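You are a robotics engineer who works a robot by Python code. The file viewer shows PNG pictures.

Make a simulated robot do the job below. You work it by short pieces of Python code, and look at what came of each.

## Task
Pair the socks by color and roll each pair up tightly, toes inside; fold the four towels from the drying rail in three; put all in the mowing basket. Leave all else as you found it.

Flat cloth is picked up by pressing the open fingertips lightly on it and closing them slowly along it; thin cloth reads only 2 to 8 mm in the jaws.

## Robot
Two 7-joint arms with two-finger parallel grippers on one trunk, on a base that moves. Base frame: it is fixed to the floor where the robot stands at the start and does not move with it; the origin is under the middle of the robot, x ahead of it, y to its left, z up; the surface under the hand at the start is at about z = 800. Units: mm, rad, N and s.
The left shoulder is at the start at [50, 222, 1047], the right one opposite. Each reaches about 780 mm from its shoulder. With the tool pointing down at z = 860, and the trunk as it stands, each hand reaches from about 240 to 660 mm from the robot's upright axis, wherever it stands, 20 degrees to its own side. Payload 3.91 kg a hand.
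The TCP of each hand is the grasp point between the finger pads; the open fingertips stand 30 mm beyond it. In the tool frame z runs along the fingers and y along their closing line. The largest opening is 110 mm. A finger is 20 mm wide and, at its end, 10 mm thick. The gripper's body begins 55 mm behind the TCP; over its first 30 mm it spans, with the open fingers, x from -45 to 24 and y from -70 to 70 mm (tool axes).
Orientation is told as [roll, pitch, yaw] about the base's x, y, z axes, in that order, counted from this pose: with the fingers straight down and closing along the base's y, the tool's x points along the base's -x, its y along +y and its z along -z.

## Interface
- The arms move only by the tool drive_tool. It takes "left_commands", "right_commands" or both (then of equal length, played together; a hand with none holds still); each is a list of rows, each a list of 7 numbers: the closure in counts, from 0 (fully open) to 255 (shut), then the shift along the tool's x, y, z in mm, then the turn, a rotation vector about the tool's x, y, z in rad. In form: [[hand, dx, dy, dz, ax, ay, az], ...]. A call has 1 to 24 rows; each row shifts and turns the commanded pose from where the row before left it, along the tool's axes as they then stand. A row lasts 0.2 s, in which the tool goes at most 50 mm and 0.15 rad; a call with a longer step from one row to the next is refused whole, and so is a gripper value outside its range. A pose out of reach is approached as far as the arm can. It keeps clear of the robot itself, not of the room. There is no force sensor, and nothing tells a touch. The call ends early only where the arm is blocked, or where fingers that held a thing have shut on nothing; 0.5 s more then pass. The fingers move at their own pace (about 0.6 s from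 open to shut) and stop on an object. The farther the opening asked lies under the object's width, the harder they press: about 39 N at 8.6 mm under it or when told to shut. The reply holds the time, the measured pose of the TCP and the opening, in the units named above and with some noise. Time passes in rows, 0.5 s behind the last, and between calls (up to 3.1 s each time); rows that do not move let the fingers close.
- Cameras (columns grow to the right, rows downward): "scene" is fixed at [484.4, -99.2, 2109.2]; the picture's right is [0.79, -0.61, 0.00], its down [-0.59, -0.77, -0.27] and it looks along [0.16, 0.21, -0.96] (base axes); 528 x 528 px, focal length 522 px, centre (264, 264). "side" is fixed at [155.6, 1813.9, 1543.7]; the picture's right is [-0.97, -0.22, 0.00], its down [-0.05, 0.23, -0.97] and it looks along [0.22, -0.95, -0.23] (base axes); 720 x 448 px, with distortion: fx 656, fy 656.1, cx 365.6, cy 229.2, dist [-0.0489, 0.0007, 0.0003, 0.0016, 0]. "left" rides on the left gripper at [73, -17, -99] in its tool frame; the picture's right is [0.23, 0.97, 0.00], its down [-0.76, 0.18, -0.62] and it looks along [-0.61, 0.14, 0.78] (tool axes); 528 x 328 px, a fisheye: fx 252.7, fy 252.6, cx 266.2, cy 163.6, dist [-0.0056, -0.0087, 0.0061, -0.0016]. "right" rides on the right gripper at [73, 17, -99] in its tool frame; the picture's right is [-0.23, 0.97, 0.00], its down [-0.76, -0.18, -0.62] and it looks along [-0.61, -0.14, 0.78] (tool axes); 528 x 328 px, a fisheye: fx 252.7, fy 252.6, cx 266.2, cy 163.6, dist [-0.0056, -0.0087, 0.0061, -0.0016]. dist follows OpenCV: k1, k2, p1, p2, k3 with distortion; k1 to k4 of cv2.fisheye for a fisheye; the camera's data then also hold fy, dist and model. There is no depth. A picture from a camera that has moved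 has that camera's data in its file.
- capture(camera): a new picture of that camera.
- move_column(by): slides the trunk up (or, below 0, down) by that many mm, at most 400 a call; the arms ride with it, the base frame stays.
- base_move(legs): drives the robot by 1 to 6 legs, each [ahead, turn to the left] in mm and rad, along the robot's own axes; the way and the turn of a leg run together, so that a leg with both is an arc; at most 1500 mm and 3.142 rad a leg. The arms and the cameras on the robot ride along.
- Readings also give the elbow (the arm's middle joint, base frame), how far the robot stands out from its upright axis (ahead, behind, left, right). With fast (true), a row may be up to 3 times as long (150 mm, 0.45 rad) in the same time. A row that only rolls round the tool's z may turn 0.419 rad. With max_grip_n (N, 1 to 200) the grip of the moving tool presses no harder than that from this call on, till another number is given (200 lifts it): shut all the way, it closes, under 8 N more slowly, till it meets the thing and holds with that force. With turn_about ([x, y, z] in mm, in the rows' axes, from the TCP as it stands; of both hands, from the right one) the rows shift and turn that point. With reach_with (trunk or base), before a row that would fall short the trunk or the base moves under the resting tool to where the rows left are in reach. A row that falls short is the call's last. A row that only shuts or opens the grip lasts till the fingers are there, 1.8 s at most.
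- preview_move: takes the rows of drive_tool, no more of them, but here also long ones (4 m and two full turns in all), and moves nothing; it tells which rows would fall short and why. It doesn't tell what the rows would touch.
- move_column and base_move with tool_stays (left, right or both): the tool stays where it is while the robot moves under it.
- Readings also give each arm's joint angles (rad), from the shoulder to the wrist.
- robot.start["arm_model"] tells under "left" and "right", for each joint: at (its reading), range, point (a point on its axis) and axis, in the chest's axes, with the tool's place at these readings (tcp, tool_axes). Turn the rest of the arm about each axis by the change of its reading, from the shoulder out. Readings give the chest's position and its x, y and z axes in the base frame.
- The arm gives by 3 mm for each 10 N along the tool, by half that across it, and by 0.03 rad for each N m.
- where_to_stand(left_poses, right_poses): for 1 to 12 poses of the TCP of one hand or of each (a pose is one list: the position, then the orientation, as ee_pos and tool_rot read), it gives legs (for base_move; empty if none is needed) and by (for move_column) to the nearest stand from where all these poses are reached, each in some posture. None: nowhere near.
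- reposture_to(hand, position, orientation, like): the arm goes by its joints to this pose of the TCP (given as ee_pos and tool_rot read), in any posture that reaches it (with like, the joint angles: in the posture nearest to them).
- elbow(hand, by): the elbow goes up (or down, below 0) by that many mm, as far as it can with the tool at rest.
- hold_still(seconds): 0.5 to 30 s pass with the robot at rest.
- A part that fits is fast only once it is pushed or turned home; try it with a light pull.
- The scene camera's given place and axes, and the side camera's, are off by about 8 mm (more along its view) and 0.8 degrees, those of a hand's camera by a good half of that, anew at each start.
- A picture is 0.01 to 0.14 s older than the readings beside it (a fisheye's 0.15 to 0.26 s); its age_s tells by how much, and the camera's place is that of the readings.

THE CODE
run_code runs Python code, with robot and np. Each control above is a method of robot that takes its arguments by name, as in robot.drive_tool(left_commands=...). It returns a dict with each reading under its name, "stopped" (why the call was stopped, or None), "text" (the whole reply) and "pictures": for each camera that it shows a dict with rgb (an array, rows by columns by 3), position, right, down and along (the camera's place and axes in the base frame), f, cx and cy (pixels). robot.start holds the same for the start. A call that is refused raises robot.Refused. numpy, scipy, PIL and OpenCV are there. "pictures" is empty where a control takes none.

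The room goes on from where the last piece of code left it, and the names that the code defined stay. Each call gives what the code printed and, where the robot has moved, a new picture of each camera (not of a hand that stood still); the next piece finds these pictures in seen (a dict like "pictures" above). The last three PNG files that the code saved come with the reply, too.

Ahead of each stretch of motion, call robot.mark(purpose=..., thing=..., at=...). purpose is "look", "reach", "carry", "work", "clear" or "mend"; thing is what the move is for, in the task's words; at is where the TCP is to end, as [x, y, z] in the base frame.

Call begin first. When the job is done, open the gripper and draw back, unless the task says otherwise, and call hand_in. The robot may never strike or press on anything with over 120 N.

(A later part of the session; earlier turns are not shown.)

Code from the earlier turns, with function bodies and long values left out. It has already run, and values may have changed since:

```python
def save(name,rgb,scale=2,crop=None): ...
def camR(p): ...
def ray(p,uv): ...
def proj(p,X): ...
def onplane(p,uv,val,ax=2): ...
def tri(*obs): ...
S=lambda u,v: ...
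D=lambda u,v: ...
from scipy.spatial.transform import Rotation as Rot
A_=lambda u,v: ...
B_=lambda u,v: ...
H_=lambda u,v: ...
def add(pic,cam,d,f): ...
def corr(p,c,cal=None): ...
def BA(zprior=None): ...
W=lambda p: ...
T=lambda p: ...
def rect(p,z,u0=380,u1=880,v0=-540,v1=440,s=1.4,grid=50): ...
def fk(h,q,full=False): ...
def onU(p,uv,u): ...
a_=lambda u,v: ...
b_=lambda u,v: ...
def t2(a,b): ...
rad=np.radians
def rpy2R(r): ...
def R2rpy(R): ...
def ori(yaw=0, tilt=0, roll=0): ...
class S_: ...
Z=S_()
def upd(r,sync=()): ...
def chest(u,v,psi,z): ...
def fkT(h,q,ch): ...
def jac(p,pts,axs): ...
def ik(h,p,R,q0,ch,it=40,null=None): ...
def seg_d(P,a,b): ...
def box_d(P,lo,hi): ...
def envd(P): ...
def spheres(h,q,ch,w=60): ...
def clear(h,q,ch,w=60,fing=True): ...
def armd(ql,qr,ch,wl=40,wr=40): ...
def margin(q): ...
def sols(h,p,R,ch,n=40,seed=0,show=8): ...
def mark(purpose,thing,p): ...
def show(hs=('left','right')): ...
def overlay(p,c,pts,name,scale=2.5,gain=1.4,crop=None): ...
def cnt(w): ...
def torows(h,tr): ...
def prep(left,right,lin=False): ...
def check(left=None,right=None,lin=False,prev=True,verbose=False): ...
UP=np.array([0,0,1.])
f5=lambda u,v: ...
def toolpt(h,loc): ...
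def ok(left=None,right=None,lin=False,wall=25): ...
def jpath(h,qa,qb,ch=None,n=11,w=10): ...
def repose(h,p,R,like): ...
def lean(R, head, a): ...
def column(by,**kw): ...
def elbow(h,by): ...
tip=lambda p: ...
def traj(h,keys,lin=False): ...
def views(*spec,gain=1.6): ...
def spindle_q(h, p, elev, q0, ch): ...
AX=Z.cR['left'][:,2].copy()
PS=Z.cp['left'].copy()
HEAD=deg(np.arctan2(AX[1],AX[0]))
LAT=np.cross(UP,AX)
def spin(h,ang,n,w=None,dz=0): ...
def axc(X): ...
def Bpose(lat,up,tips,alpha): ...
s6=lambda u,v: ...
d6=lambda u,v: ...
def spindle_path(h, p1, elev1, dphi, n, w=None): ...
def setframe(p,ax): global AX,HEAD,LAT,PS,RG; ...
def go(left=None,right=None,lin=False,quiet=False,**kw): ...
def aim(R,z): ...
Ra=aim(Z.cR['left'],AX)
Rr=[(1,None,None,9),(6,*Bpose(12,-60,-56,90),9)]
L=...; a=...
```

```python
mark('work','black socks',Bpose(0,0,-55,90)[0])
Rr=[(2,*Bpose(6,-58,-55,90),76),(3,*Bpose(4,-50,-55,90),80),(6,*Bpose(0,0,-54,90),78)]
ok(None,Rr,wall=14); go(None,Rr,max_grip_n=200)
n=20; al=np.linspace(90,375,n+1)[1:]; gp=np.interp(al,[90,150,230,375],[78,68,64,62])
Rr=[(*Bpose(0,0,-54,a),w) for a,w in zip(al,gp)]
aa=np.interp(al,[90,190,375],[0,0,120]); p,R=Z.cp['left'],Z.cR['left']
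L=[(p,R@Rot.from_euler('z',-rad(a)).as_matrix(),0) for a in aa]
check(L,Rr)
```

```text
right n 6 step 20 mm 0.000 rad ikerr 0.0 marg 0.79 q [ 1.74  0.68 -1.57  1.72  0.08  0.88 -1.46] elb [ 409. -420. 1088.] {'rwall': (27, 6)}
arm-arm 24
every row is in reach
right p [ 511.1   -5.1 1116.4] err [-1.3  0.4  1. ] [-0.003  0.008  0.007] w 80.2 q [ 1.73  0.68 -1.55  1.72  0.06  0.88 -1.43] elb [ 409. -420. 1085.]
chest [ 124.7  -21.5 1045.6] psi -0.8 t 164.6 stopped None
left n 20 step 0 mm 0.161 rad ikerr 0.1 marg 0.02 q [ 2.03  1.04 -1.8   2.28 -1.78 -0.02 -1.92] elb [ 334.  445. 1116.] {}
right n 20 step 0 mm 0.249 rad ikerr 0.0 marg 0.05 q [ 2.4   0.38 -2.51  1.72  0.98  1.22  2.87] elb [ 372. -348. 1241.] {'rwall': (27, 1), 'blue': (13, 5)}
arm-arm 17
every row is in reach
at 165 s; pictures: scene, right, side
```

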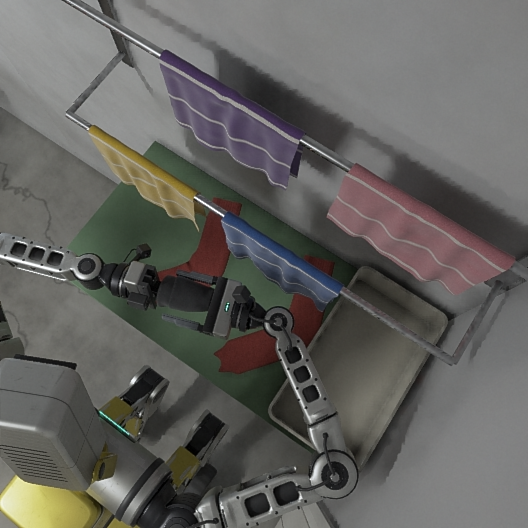

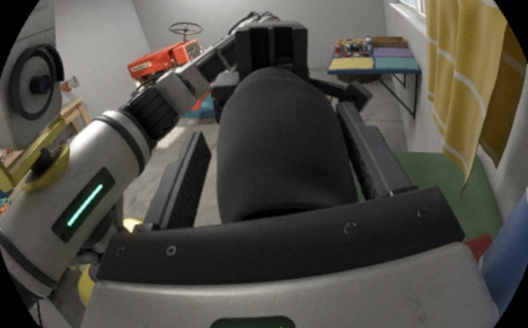

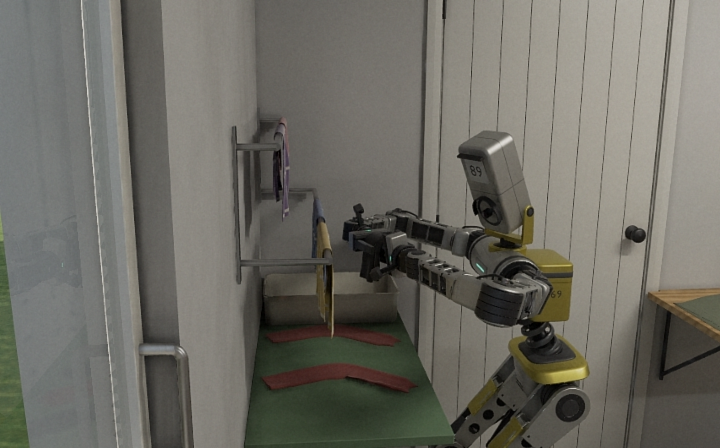

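```python
gp=np.interp(al,[90,150,230,375],[78,70,66,64])
Rr=[(*Bpose(0,0,-54,a),w) for a,w in zip(al,gp)]
go(L,Rr)
views(('right',None,2.5),('scene',(120,230,300,380),6),('left',None,2),gain=2)
```

```text
left p [ 511.1    1.  1117.3] err [0.7 0.8 1.9] [-0.003 -0.01   0.002] w 4.2 q [ 2.03  1.04 -1.8   2.28 -1.76 -0.03 -1.94] elb [ 333.  445. 1115.]
right p [ 511.4   -5.6 1116. ] err [-1.  -0.1  0.6] [-0.005  0.009  0.005] w 63.1 q [ 2.29  0.5  -2.32  1.72  0.8   1.1   2.99] elb [ 381. -377. 1211.]
chest [ 124.8  -21.5 1045.9] psi -0.8 t 170.1 stopped None
at 171 s; pictures: scene, right, left, side, a.png, b.png, c.png
```

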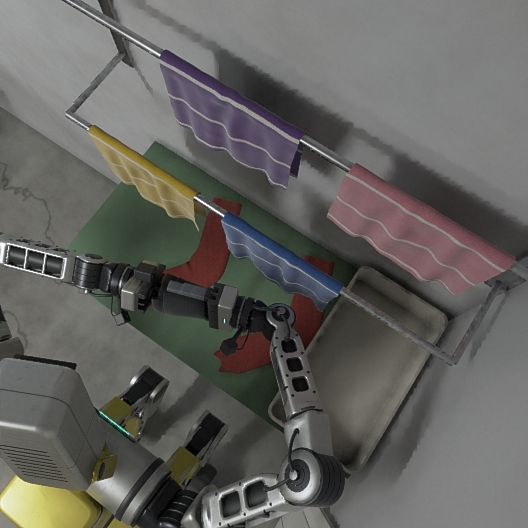

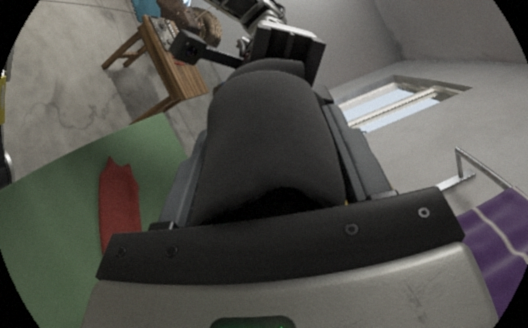

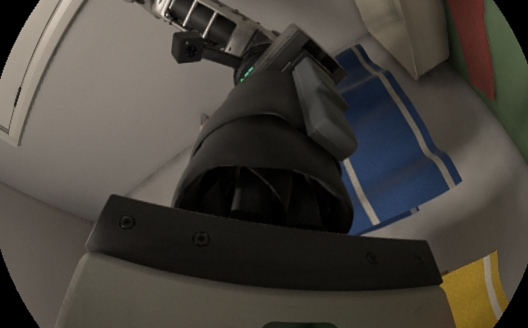

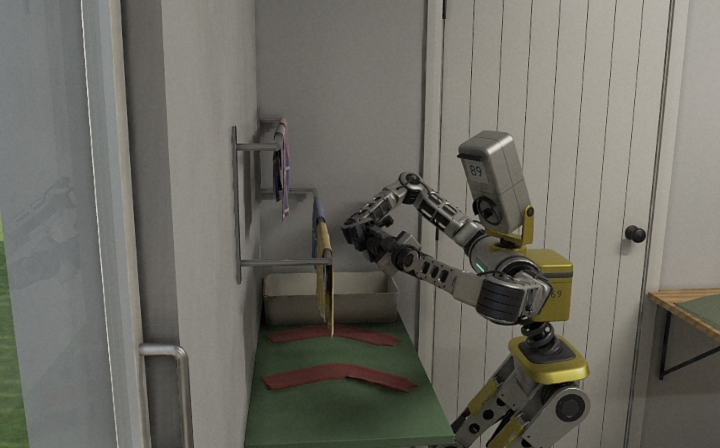

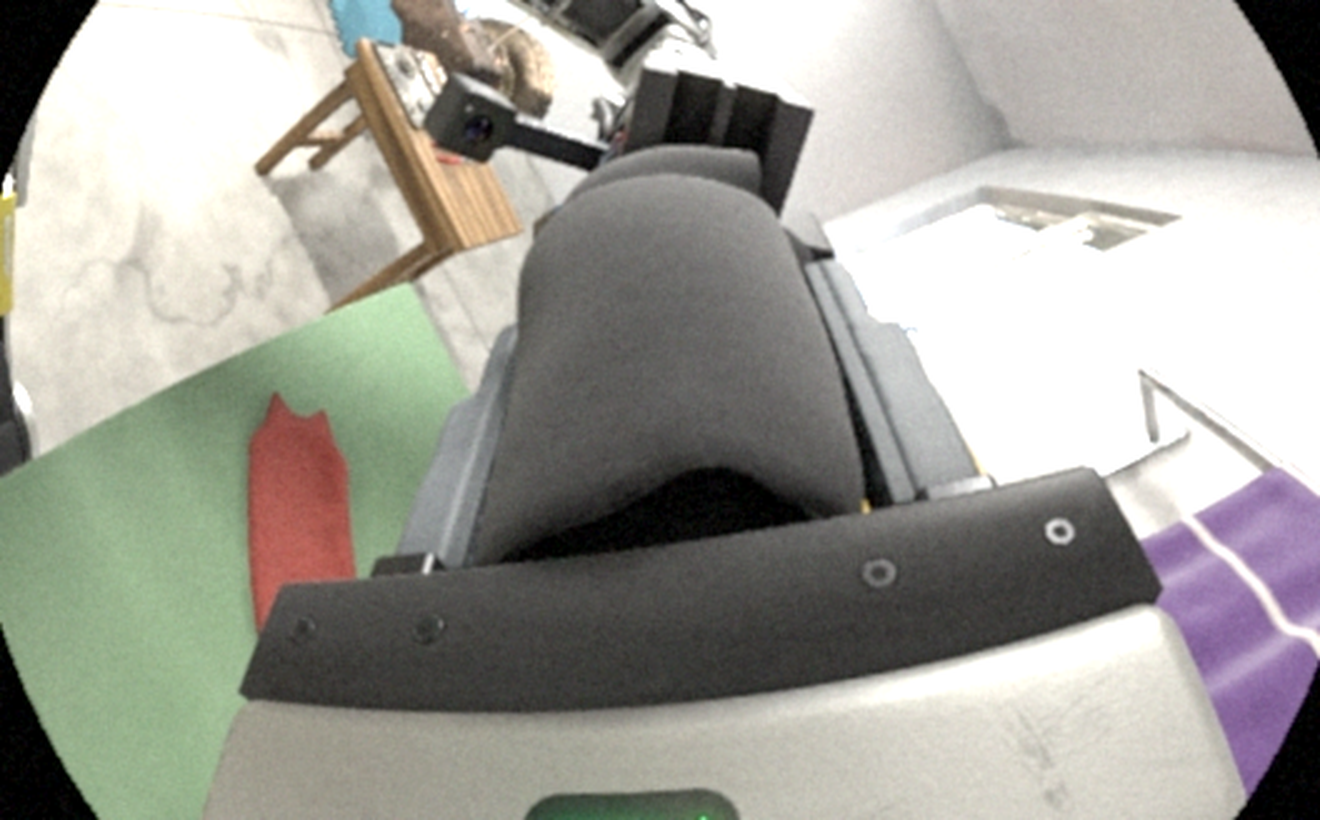

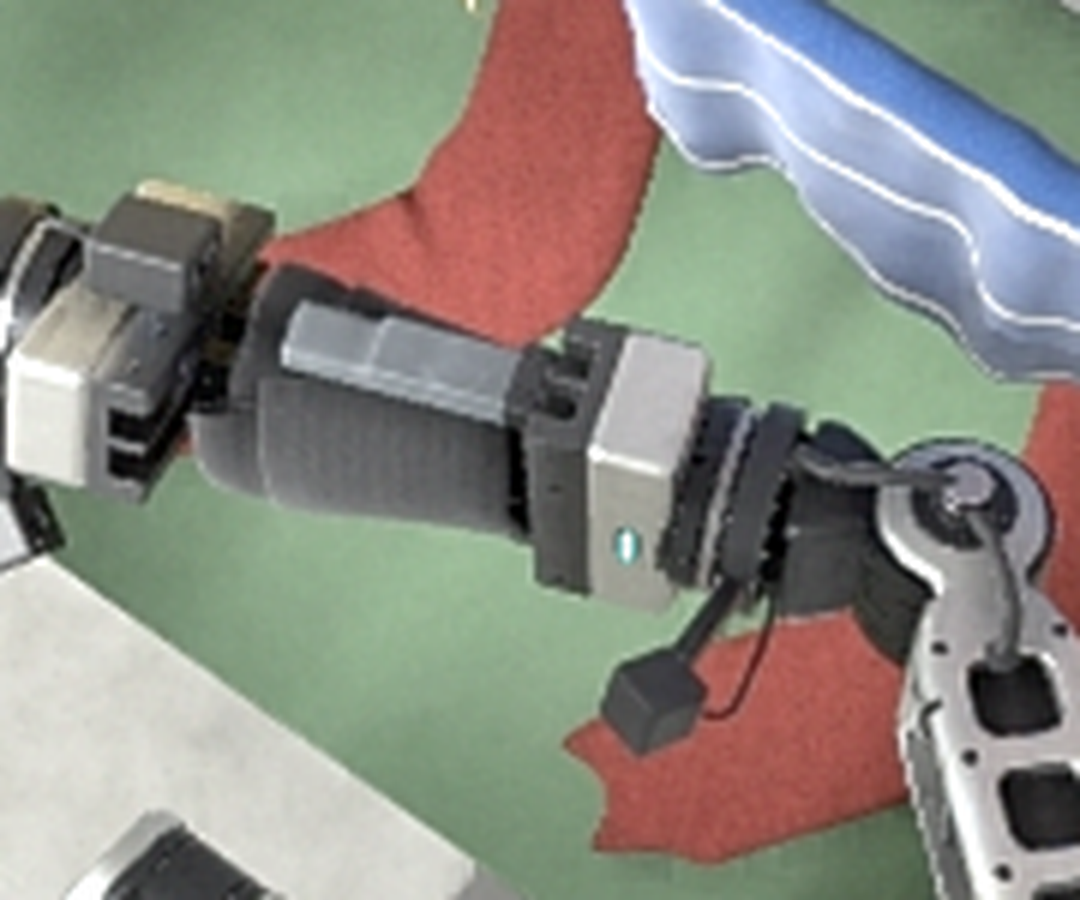

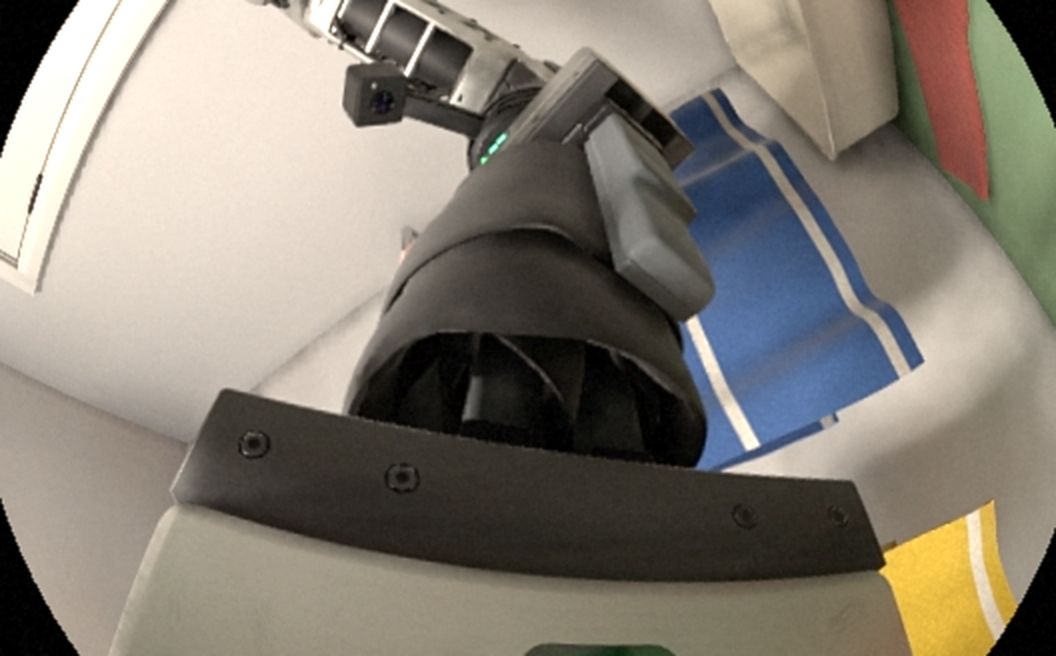

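```python
def Btilt(axial,tilt,depth=16):
    R=ori(HEAD+180,tilt,0); return PS+(axial+30)*AX+(depth-30)*R[:,2],R
print(Bpose(0,0,-54,270)[1].round(2),ori(HEAD+180,90,0).round(2))
p,R=Z.cp['left'],Z.cR['left']
aa=np.r_[0,0,np.linspace(0,125,11)[1:]]; L=[(p,R@Rot.from_euler('z',-rad(a)).as_matrix(),0) for a in aa]
Rr=[(*Bpose(0,0,-54,a),104) for a in np.r_[375,375,np.linspace(375,270,11)[1:]]]
ok(L,Rr,wall=14); mark('reach','black sock roll',Btilt(-20,42)[0]); go(L,Rr)
Rr=[(7,*Btilt(-20,42),90)]
ok(None,Rr,wall=14); go(None,Rr)
views(('right',None,2.5),('scene',(120,230,300,380),6),('left',None,2),gain=2)
```

```text
[[ 0.   -0.95 -0.33]
 [-0.   -0.33  0.95]
 [-1.   -0.   -0.  ]] [[ 0.   -0.95 -0.33]
 [-0.   -0.33  0.95]
 [-1.    0.   -0.  ]]
left n 12 step 0 mm 0.218 rad ikerr 0.1 marg 0.23 q [ 2.19  1.01 -1.98  2.28 -1.58 -0.11  0.1 ] elb [ 327.  441. 1140.] {}
right n 12 step 0 mm 0.183 rad ikerr 0.0 marg 0.02 q [ 2.01  0.64 -1.93  1.72  0.43  0.94  1.41] elb [ 398. -411. 1146.] {}
arm-arm 32
every row is in reach
left p [ 511.3    1.5 1116.9] err [0.9 1.3 1.5] [-0.005 -0.02  -0.   ] w 4.2 q [ 2.23  1.   -2.04  2.28 -1.58 -0.15  0.09] elb [ 324.  439. 1147.]
right p [ 511.2   -4.8 1116.2] err [-1.1  0.7  0.8] [-0.     0.004  0.012] w 103.7 q [ 2.02  0.64 -1.94  1.71  0.44  0.95  1.41] elb [ 398. -410. 1147.]
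chest [ 124.7  -21.3 1046.1] psi -0.8 t 174.2 stopped None
right n 7 step 3 mm 0.120 rad ikerr 0.0 marg 0.34 q [ 2.53  0.35 -2.23  1.49  0.02  1.22  1.87] elb [ 345. -333. 1272.] {}
arm-arm 29
every row is in reach
right p [ 515.3  -17.9 1126. ] err [-1.5  0.2  0.2] [-0.001  0.004  0.003] w 90.4 q [ 2.51  0.36 -2.2   1.49 -0.01  1.23  1.89] elb [ 347. -336. 1268.]
chest [ 124.7  -21.5 1044.9] psi -0.8 t 176.7 stopped None
at 178 s; pictures: scene, right, left, side, a.png, b.png, c.png
```

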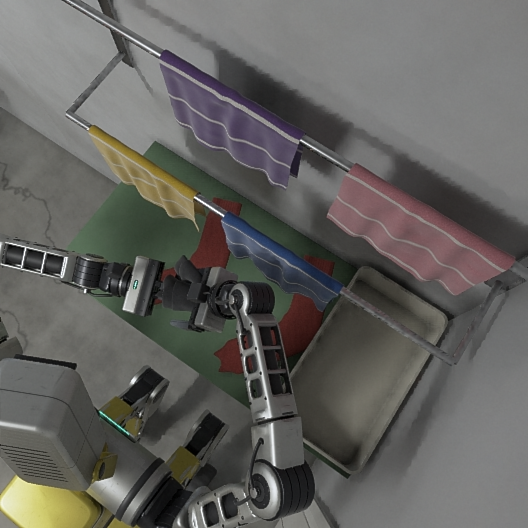

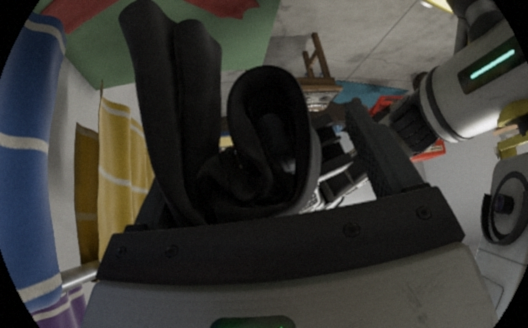

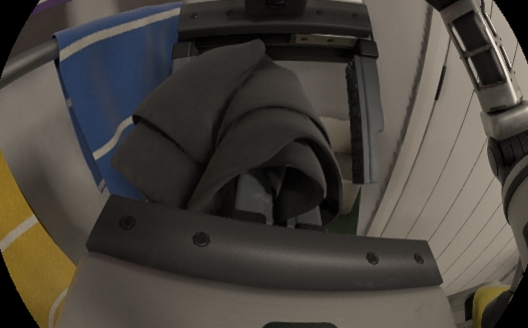

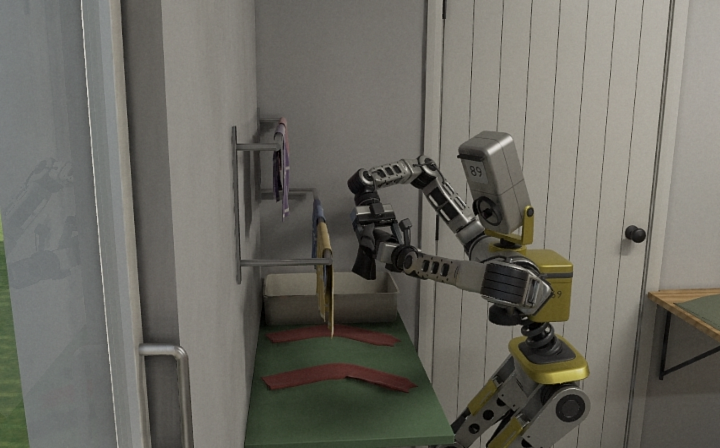

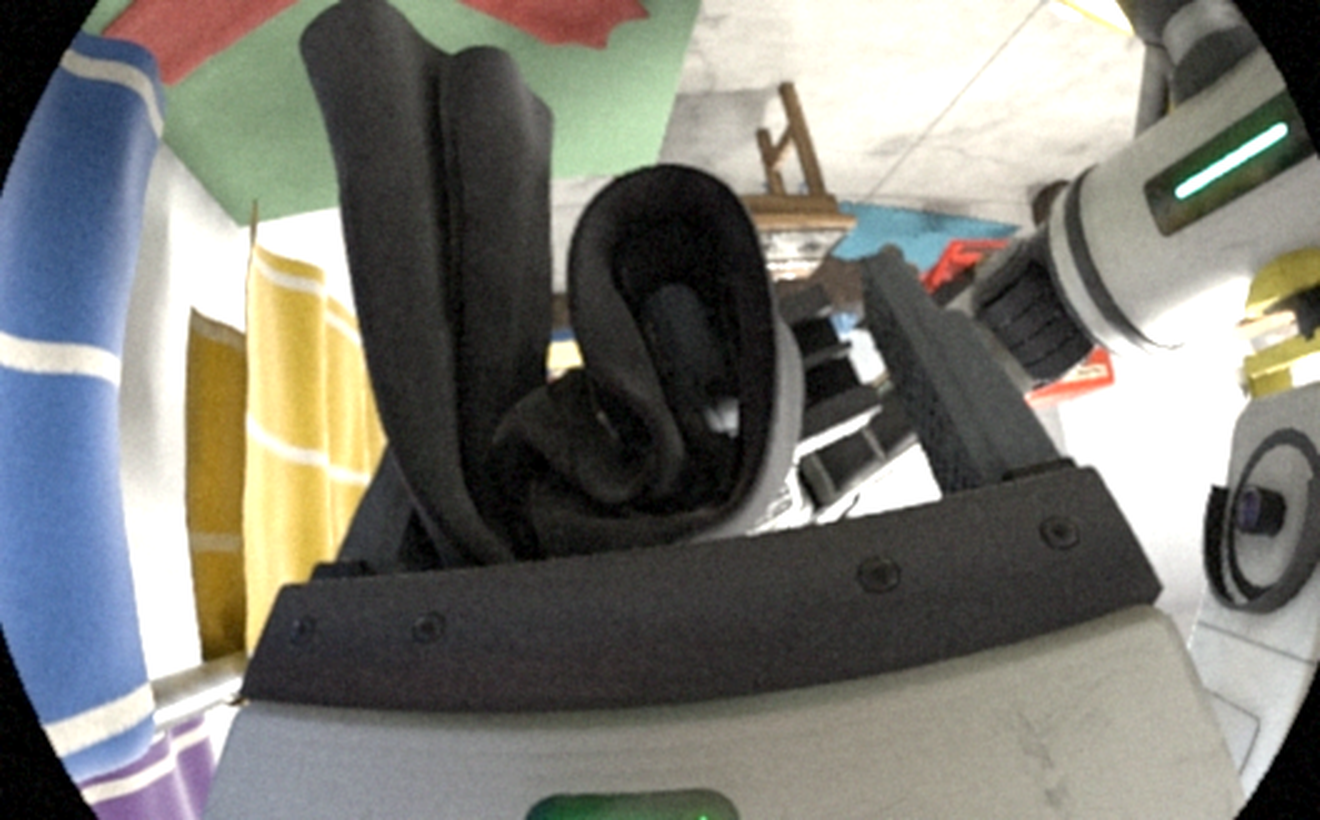

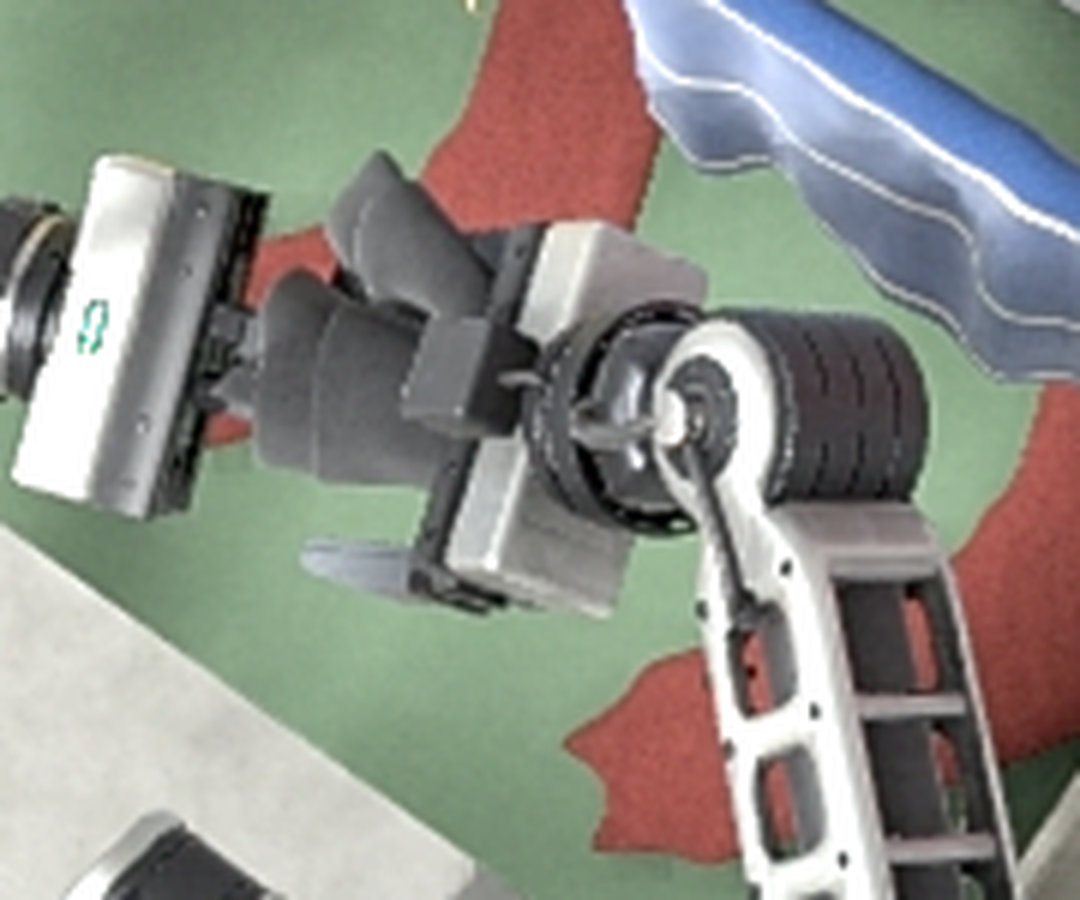

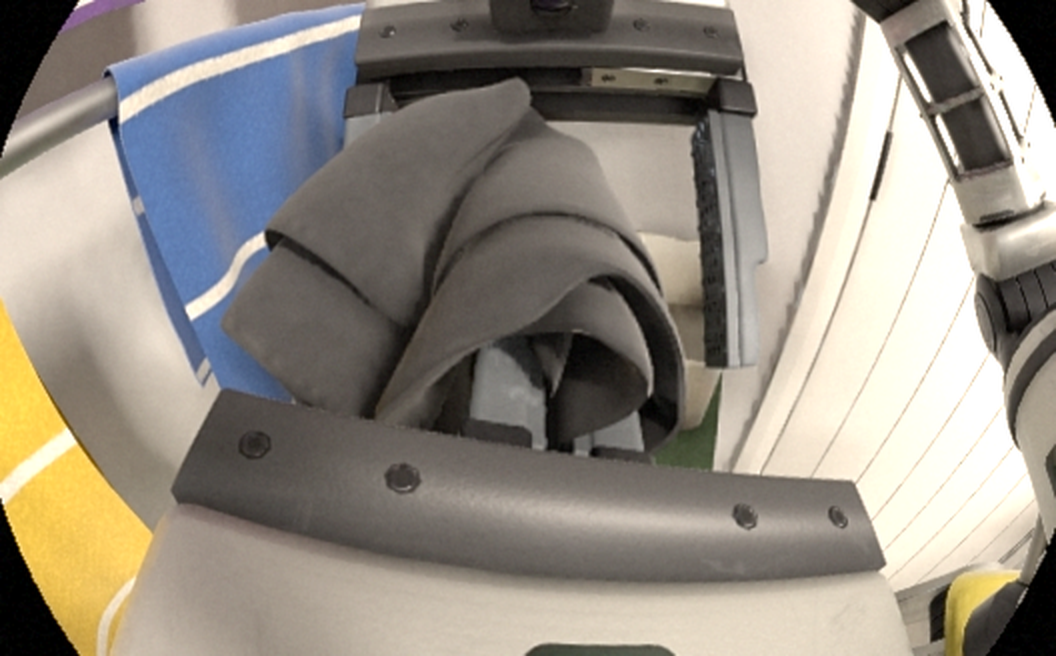

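```python
p,R=Z.cp['right'],Z.cR['right']
mark('mend','black socks',Bpose(12,-60,-52,270)[0])
Rr=[(4,p-70*R[:,2],R,110)]
ok(None,Rr,wall=14); go(None,Rr)
views(('right',None,2.5),('side',(310,200,450,360),6),('left',None,2),gain=2)
```

```text
right n 4 step 21 mm 0.000 rad ikerr 0.0 marg 0.36 q [ 2.54  0.39 -2.21  1.3  -0.01  1.45  1.89] elb [ 340. -345. 1270.] {}
arm-arm 33
every row is in reach
right p [ 531.9  -62.4 1178.8] err [-0.1  0.   1. ] [-0.     0.007  0.008] w 109.4 q [ 2.5   0.41 -2.14  1.29 -0.06  1.46  1.93] elb [ 347. -350. 1263.]
chest [ 124.7  -21.5 1045.1] psi -0.8 t 179.6 stopped None
at 182 s; pictures: scene, right, side, a.png, b.png, c.png
```

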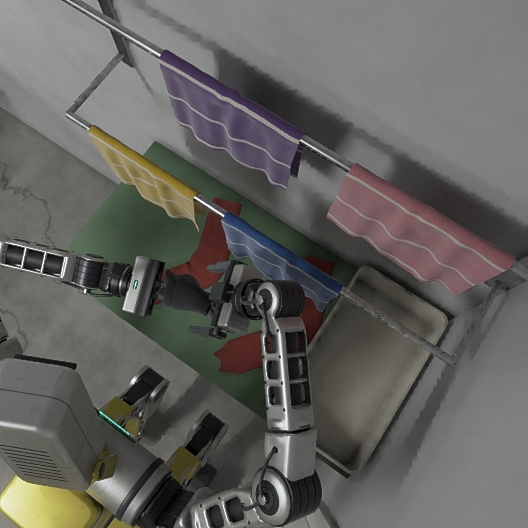

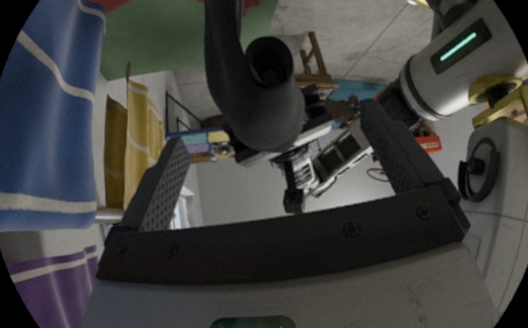

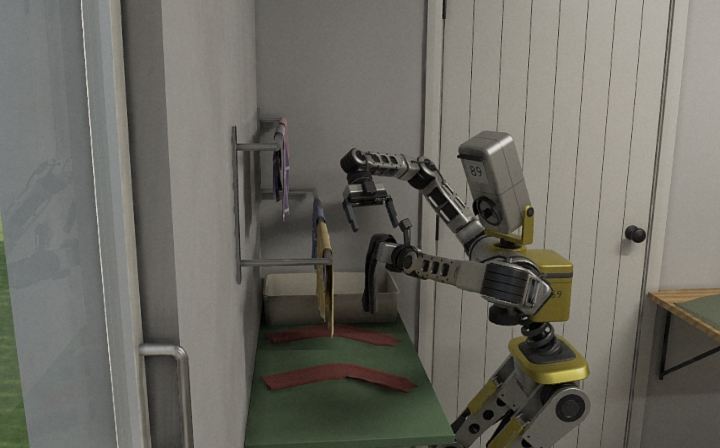

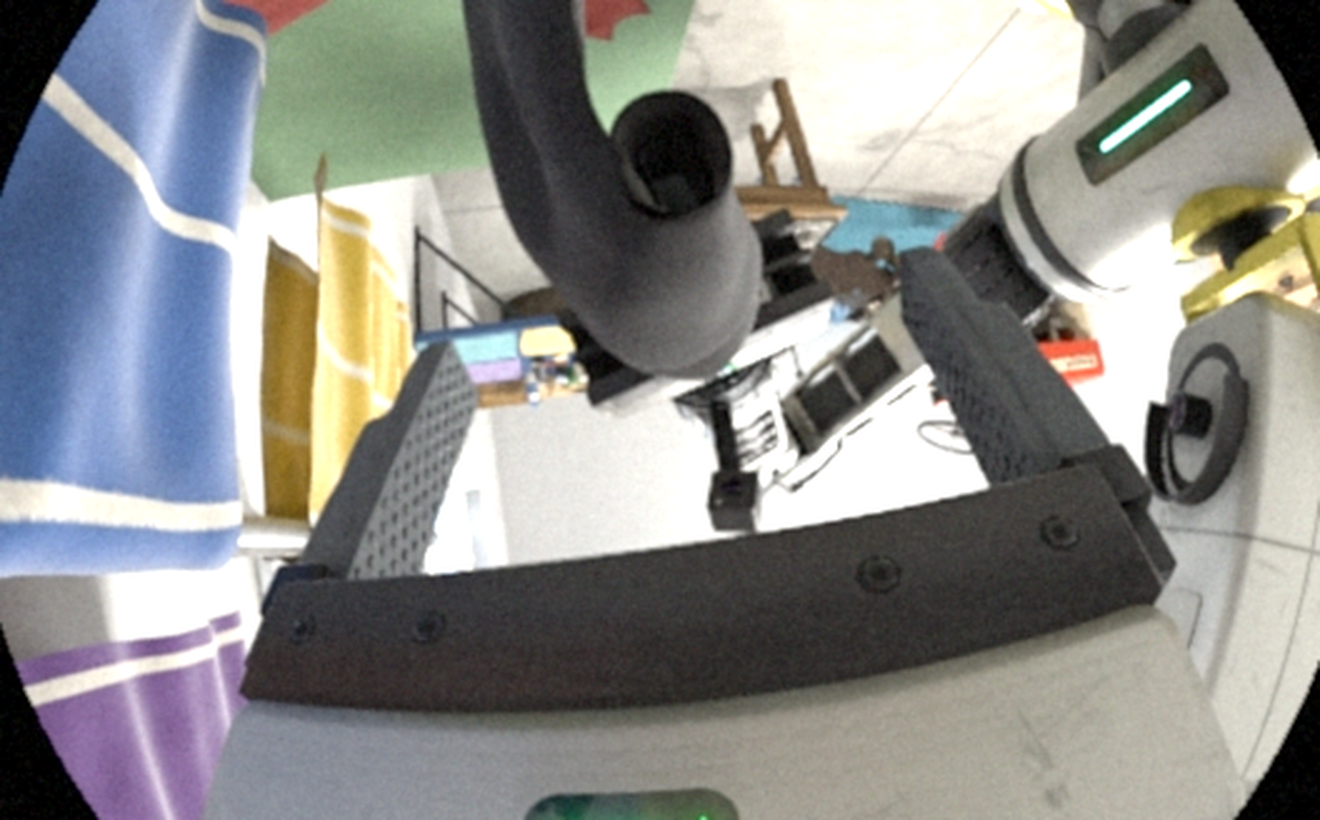

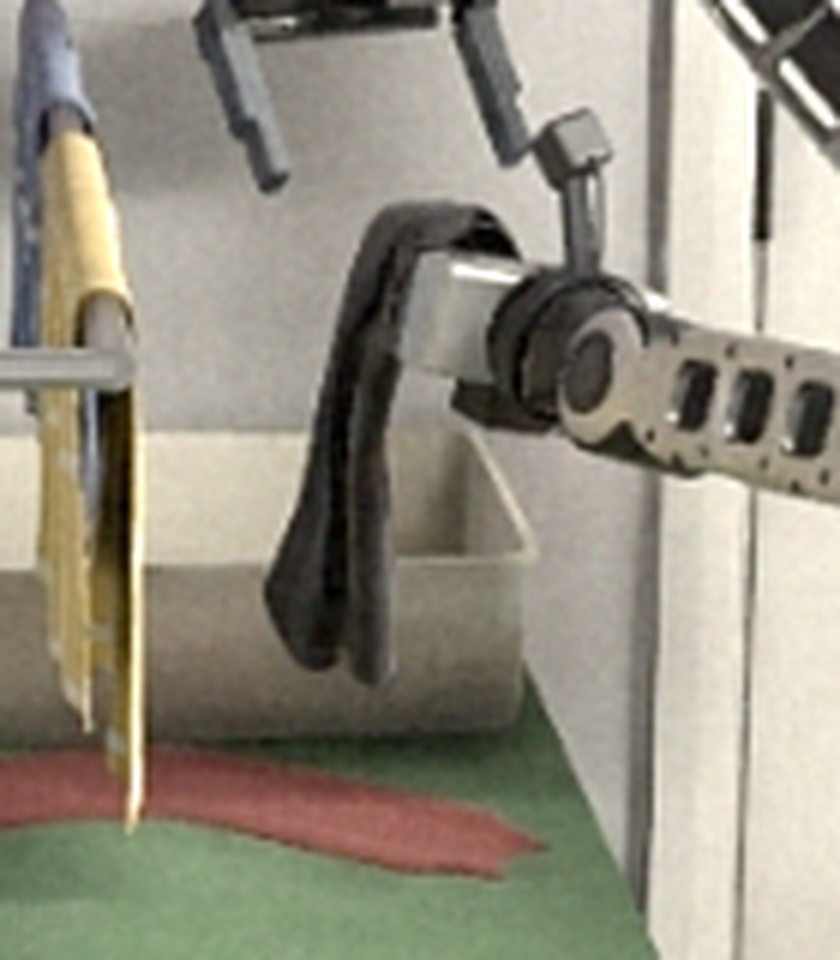

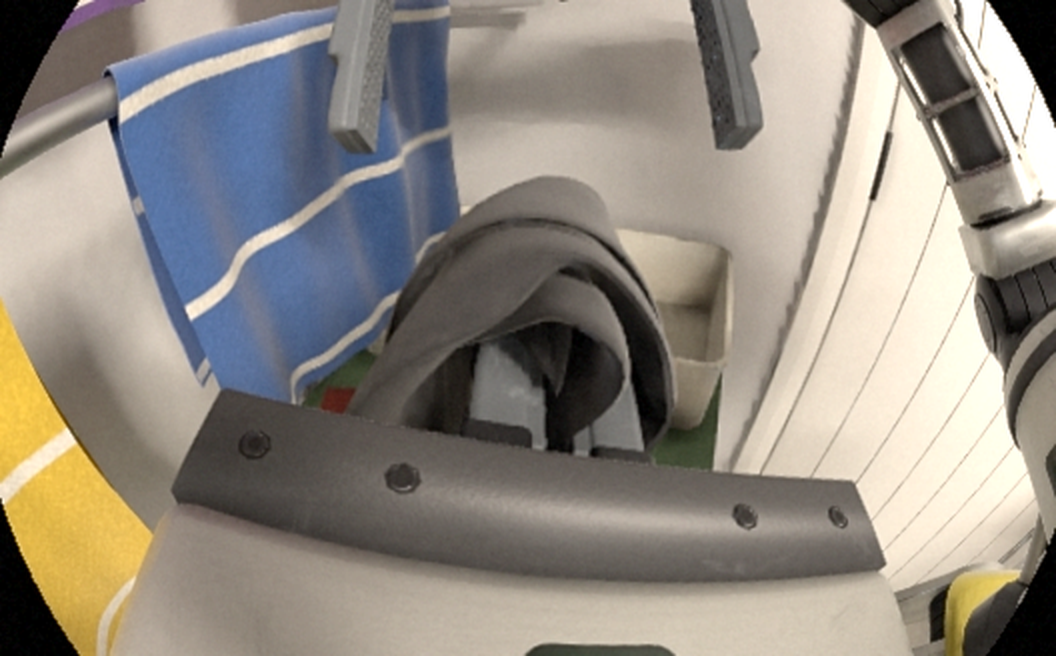

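```python
Rg=Bpose(0,0,0,270)[1]
Rr=[(5,PS+62*AX+22*LAT+5*UP,ori(HEAD+180,68,0),110),(9,Bpose(28,-54,-36,270)[0],Rg,110),(11,Bpose(28,-60,-54,270)[0],Rg,104),(16,Bpose(14,-60,-54,270)[0],Rg,8.5),(17,None,None,8.5)]
ok(None,Rr,wall=10); go(None,Rr)
print(robot.preview_move(left_commands=torows('left',spin('left',4.27,15)))['text'])
views(('right',None,2),('side',(310,200,450,360),6),gain=2)
```

```text
right n 17 step 21 mm 0.096 rad ikerr 0.1 marg 0.43 q [ 1.84  0.62 -1.9   1.68  0.35  0.93  1.33] elb [ 415. -406. 1106.] {'rail': (11, 5), 'blue': (2, 6)}
arm-arm 26
every row is in reach
right p [ 523.6   -0.8 1055.4] err [-2.   0.1  0. ] [0.    0.005 0.008] w 7.6 q [ 1.84  0.62 -1.9   1.68  0.34  0.94  1.34] elb [ 415. -406. 1105.]
chest [ 124.7  -21.5 1045. ] psi -0.8 t 187.2 stopped None
every row is in reach
at 188 s; pictures: scene, right, side, a.png, b.png
```

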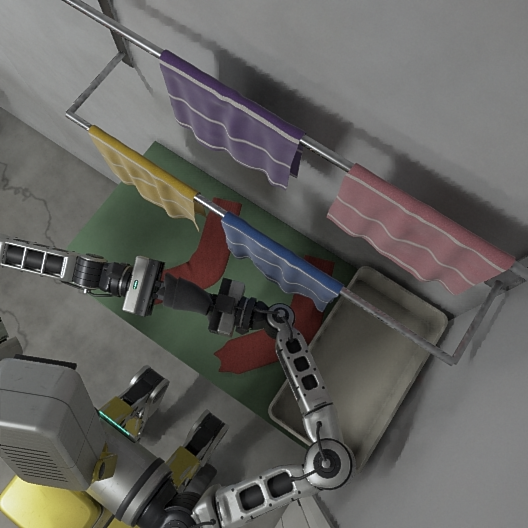

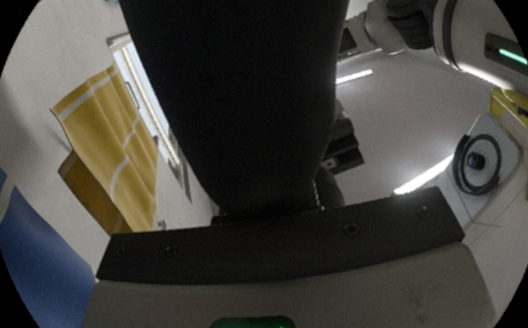

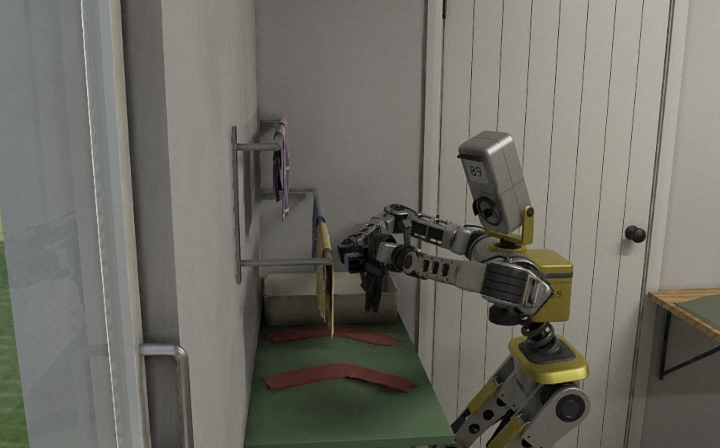

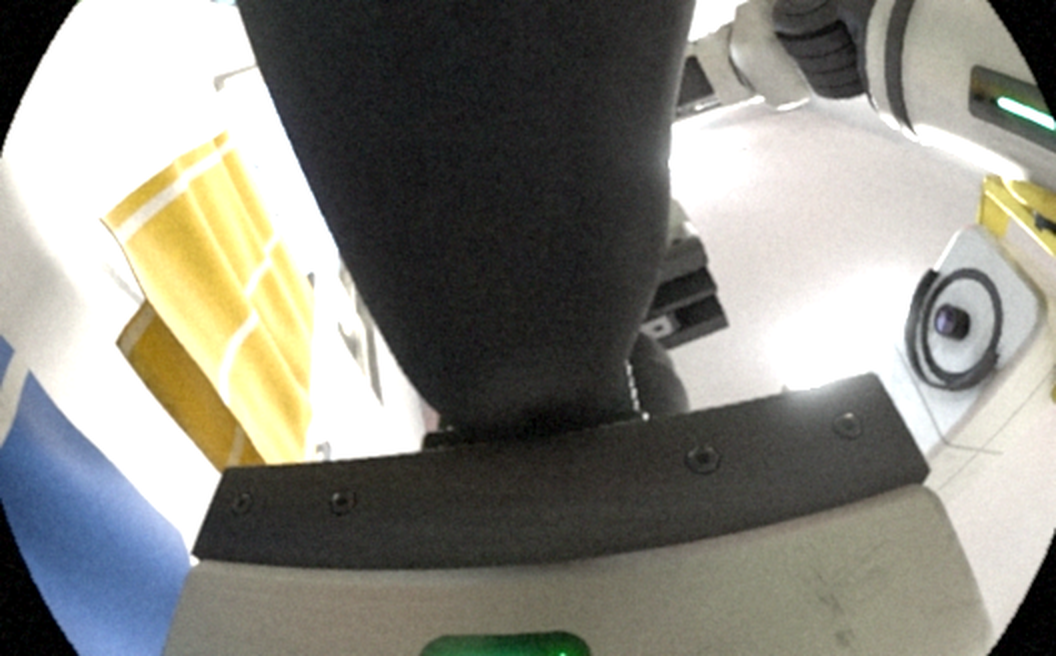

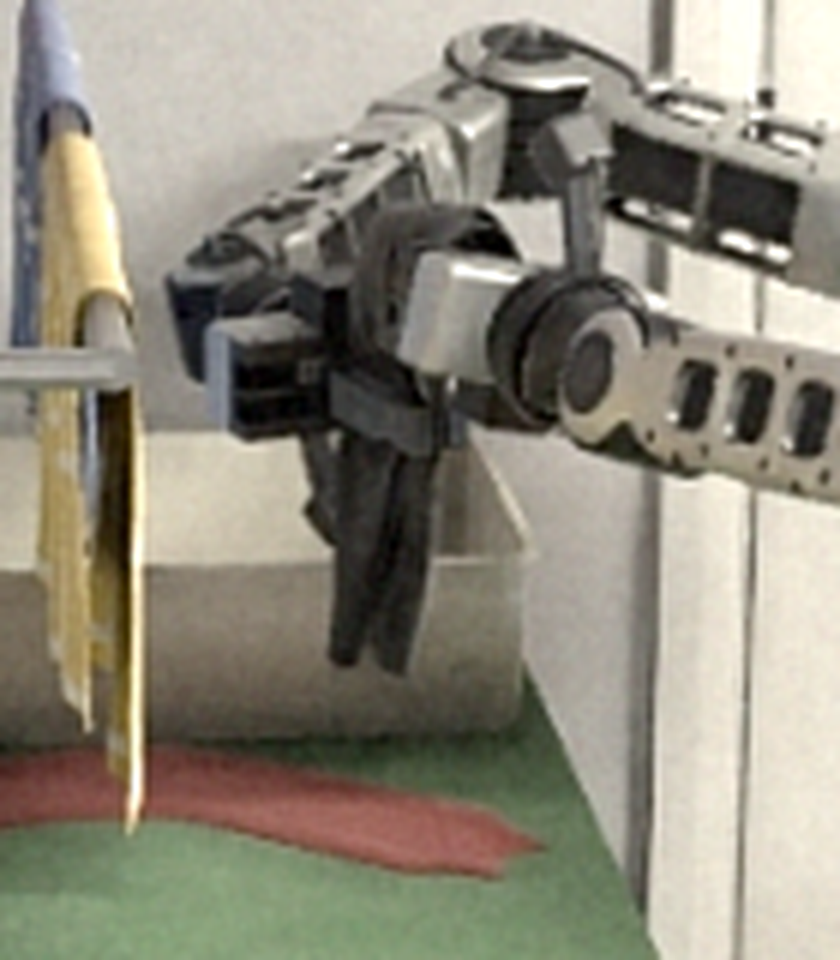

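```python
def wind(total,step=1.1):
    n=int(np.ceil(abs(total)/step)); e0=Z.p['right']-Z.cp['right']
    for i in range(n):
        go(spin('left',total/n,3),quiet=True); e=Z.p['right']-Z.cp['right']-e0
        print(i,'give',e.round(1),(Z.p['left']-Z.cp['left']).round(1),'w',Z.w,'q',Z.q['left'][4:].round(2))
        if np.linalg.norm(e)>2.5:
            go(None,[(1,None,None,Z.gw['right']+4),(2,None,None,Z.gw['right']+4)],lin=True,quiet=True); print('guide widened')
mark('work','black socks',PS); wind(4.25)
views(('scene',(120,230,300,380),6),('side',(310,200,450,360),6),('left',None,2),gain=2)
```

```text
0 give [0.4 0.3 0.6] [1.1 0.7 0.7] w {'left': 4.2, 'right': 7.6} q [-1.65 -0.13 -0.91]
1 give [0.5 0.3 0.5] [1.3 1.1 1.7] w {'left': 4.2, 'right': 7.6} q [-1.94 -0.03 -1.72]
2 give [0.4 0.3 0.5] [1.7 0.8 1.2] w {'left': 3.8, 'right': 7.6} q [-2.47 -0.02 -2.26]
3 give [0.4 0.3 0.5] [1.1 0.6 1.2] w {'left': 3.8, 'right': 7.6} q [-2.88 -0.01 -2.91]
at 194 s; pictures: scene, right, left, side, a.png, b.png, c.png
```

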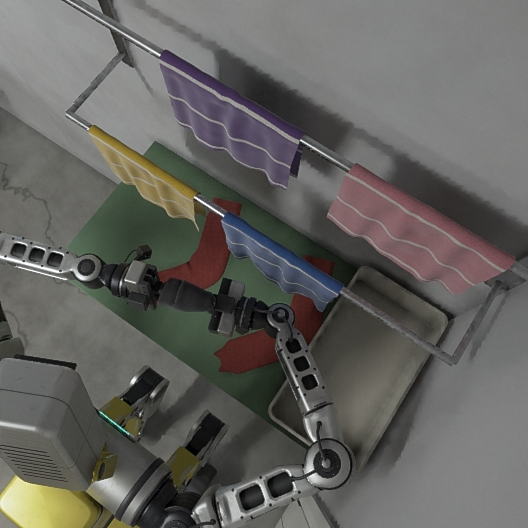

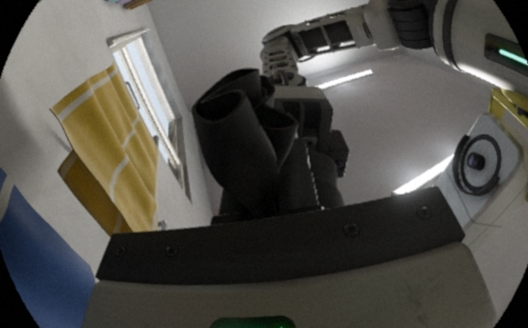

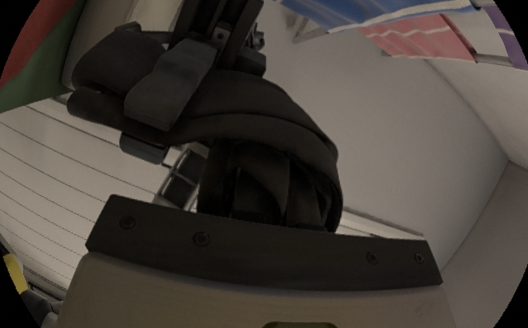

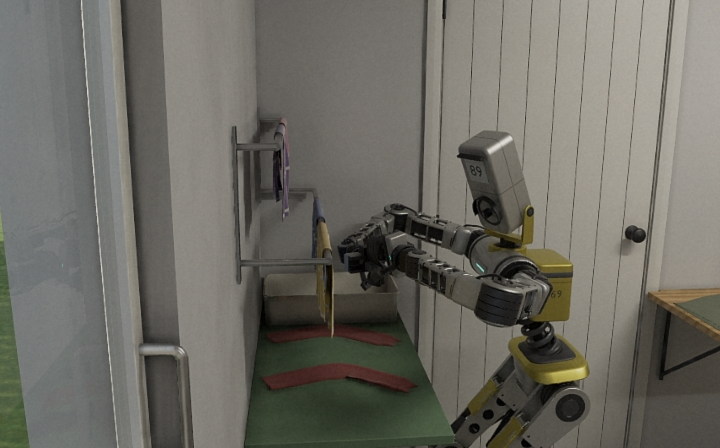

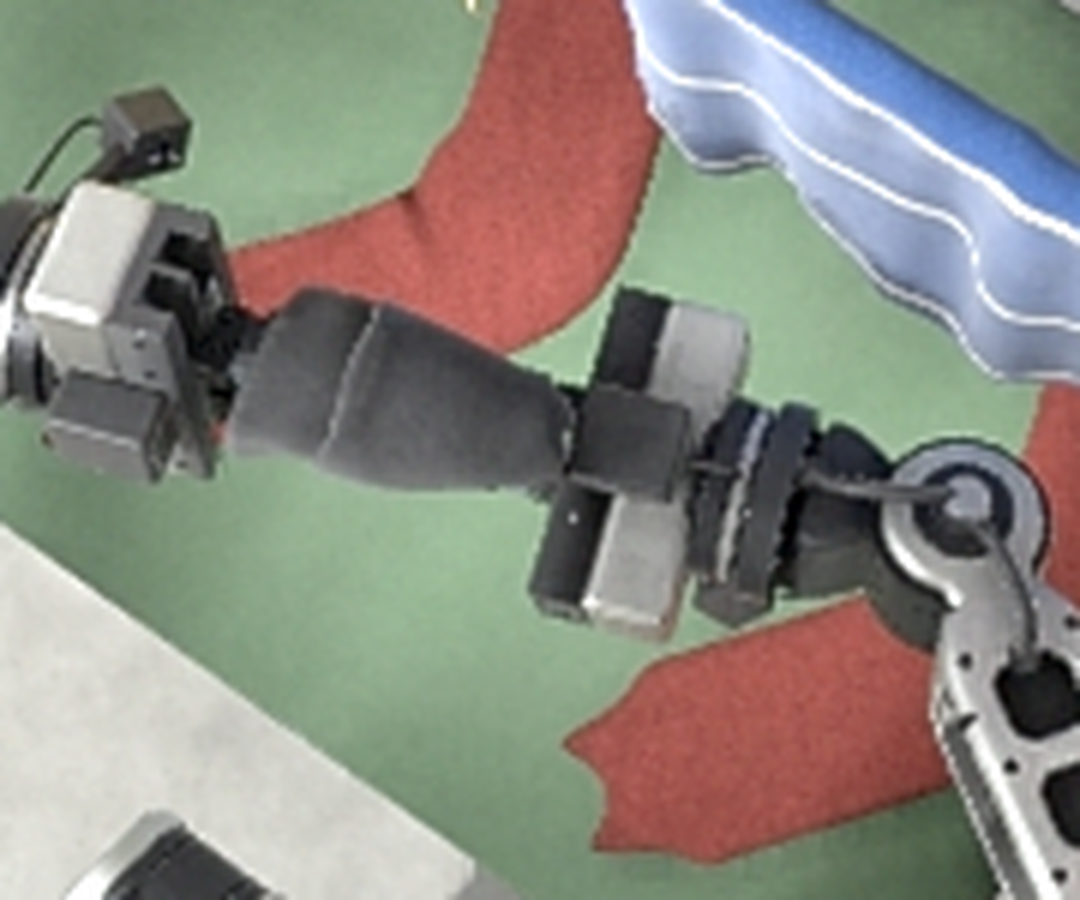

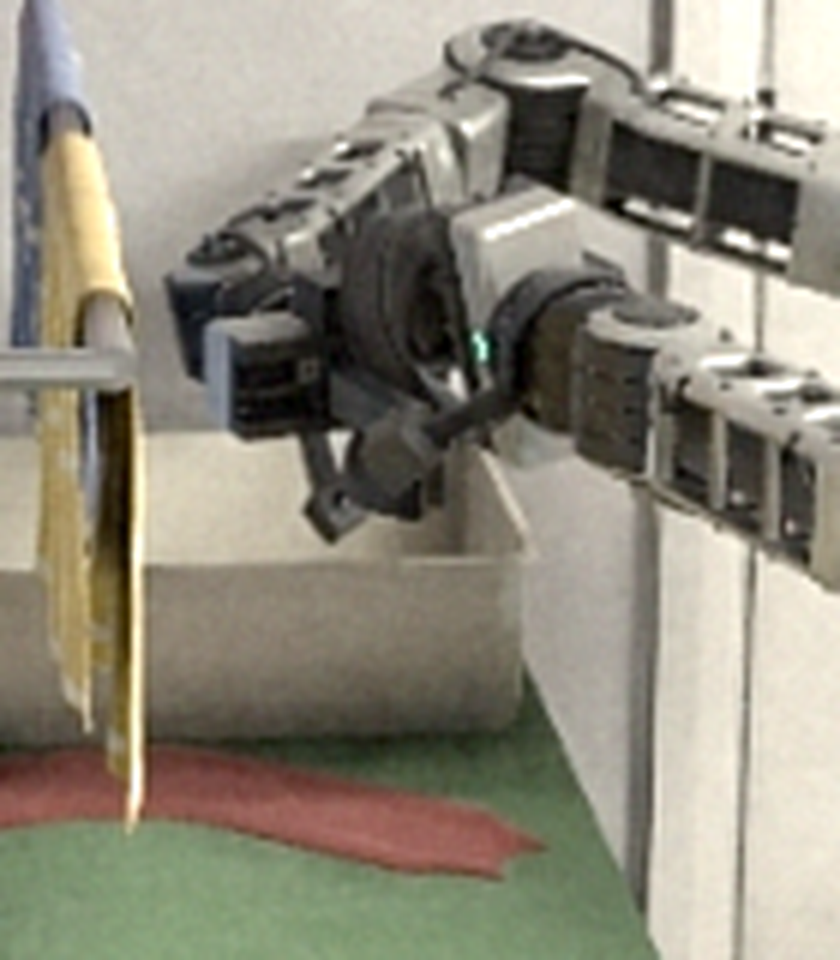

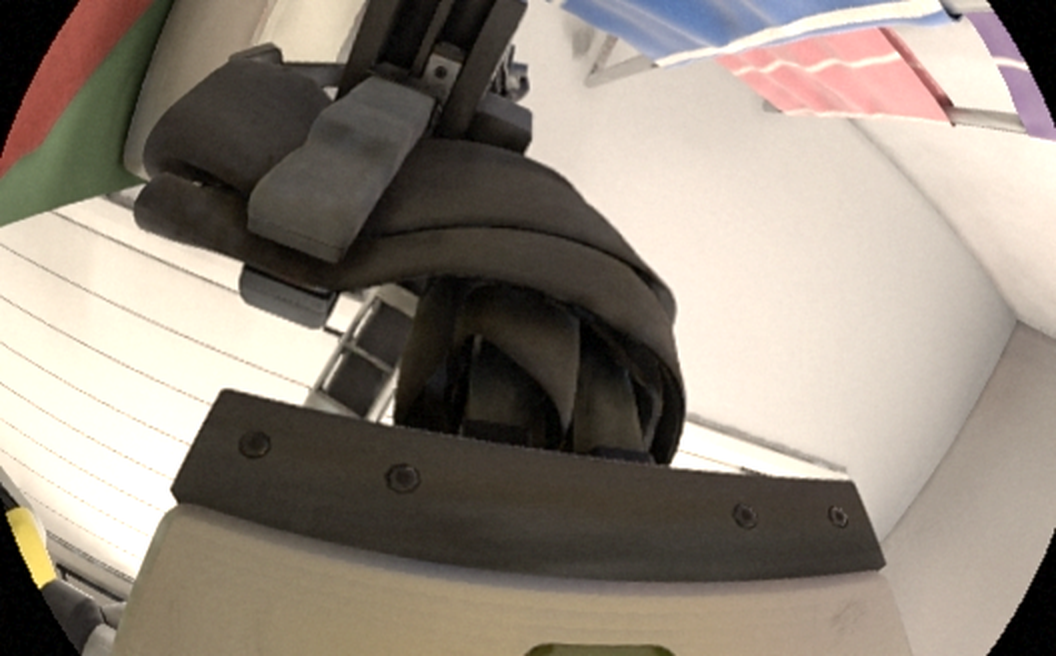

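```python
show()
views(('scene',(40,130,380,420),3),('side',(240,150,480,448),3),('left',None,2))
```

```text
left p [ 511.5    0.7 1116.6] err [1.1 0.6 1.2] [-0.006 -0.011 -0.002] w 3.8 q [ 1.97  1.04 -1.74  2.28 -2.88 -0.01 -2.91] elb [ 336.  446. 1107.]
right p [ 524.    -0.5 1055.9] err [-1.6  0.4  0.5] [-0.001  0.005  0.008] w 7.6 q [ 1.84  0.62 -1.9   1.68  0.34  0.94  1.34] elb [ 415. -406. 1106.]
chest [ 124.7  -21.5 1046. ] psi -0.8 t 192.6 stopped None
at 198 s; pictures: a.png, b.png, c.png
```

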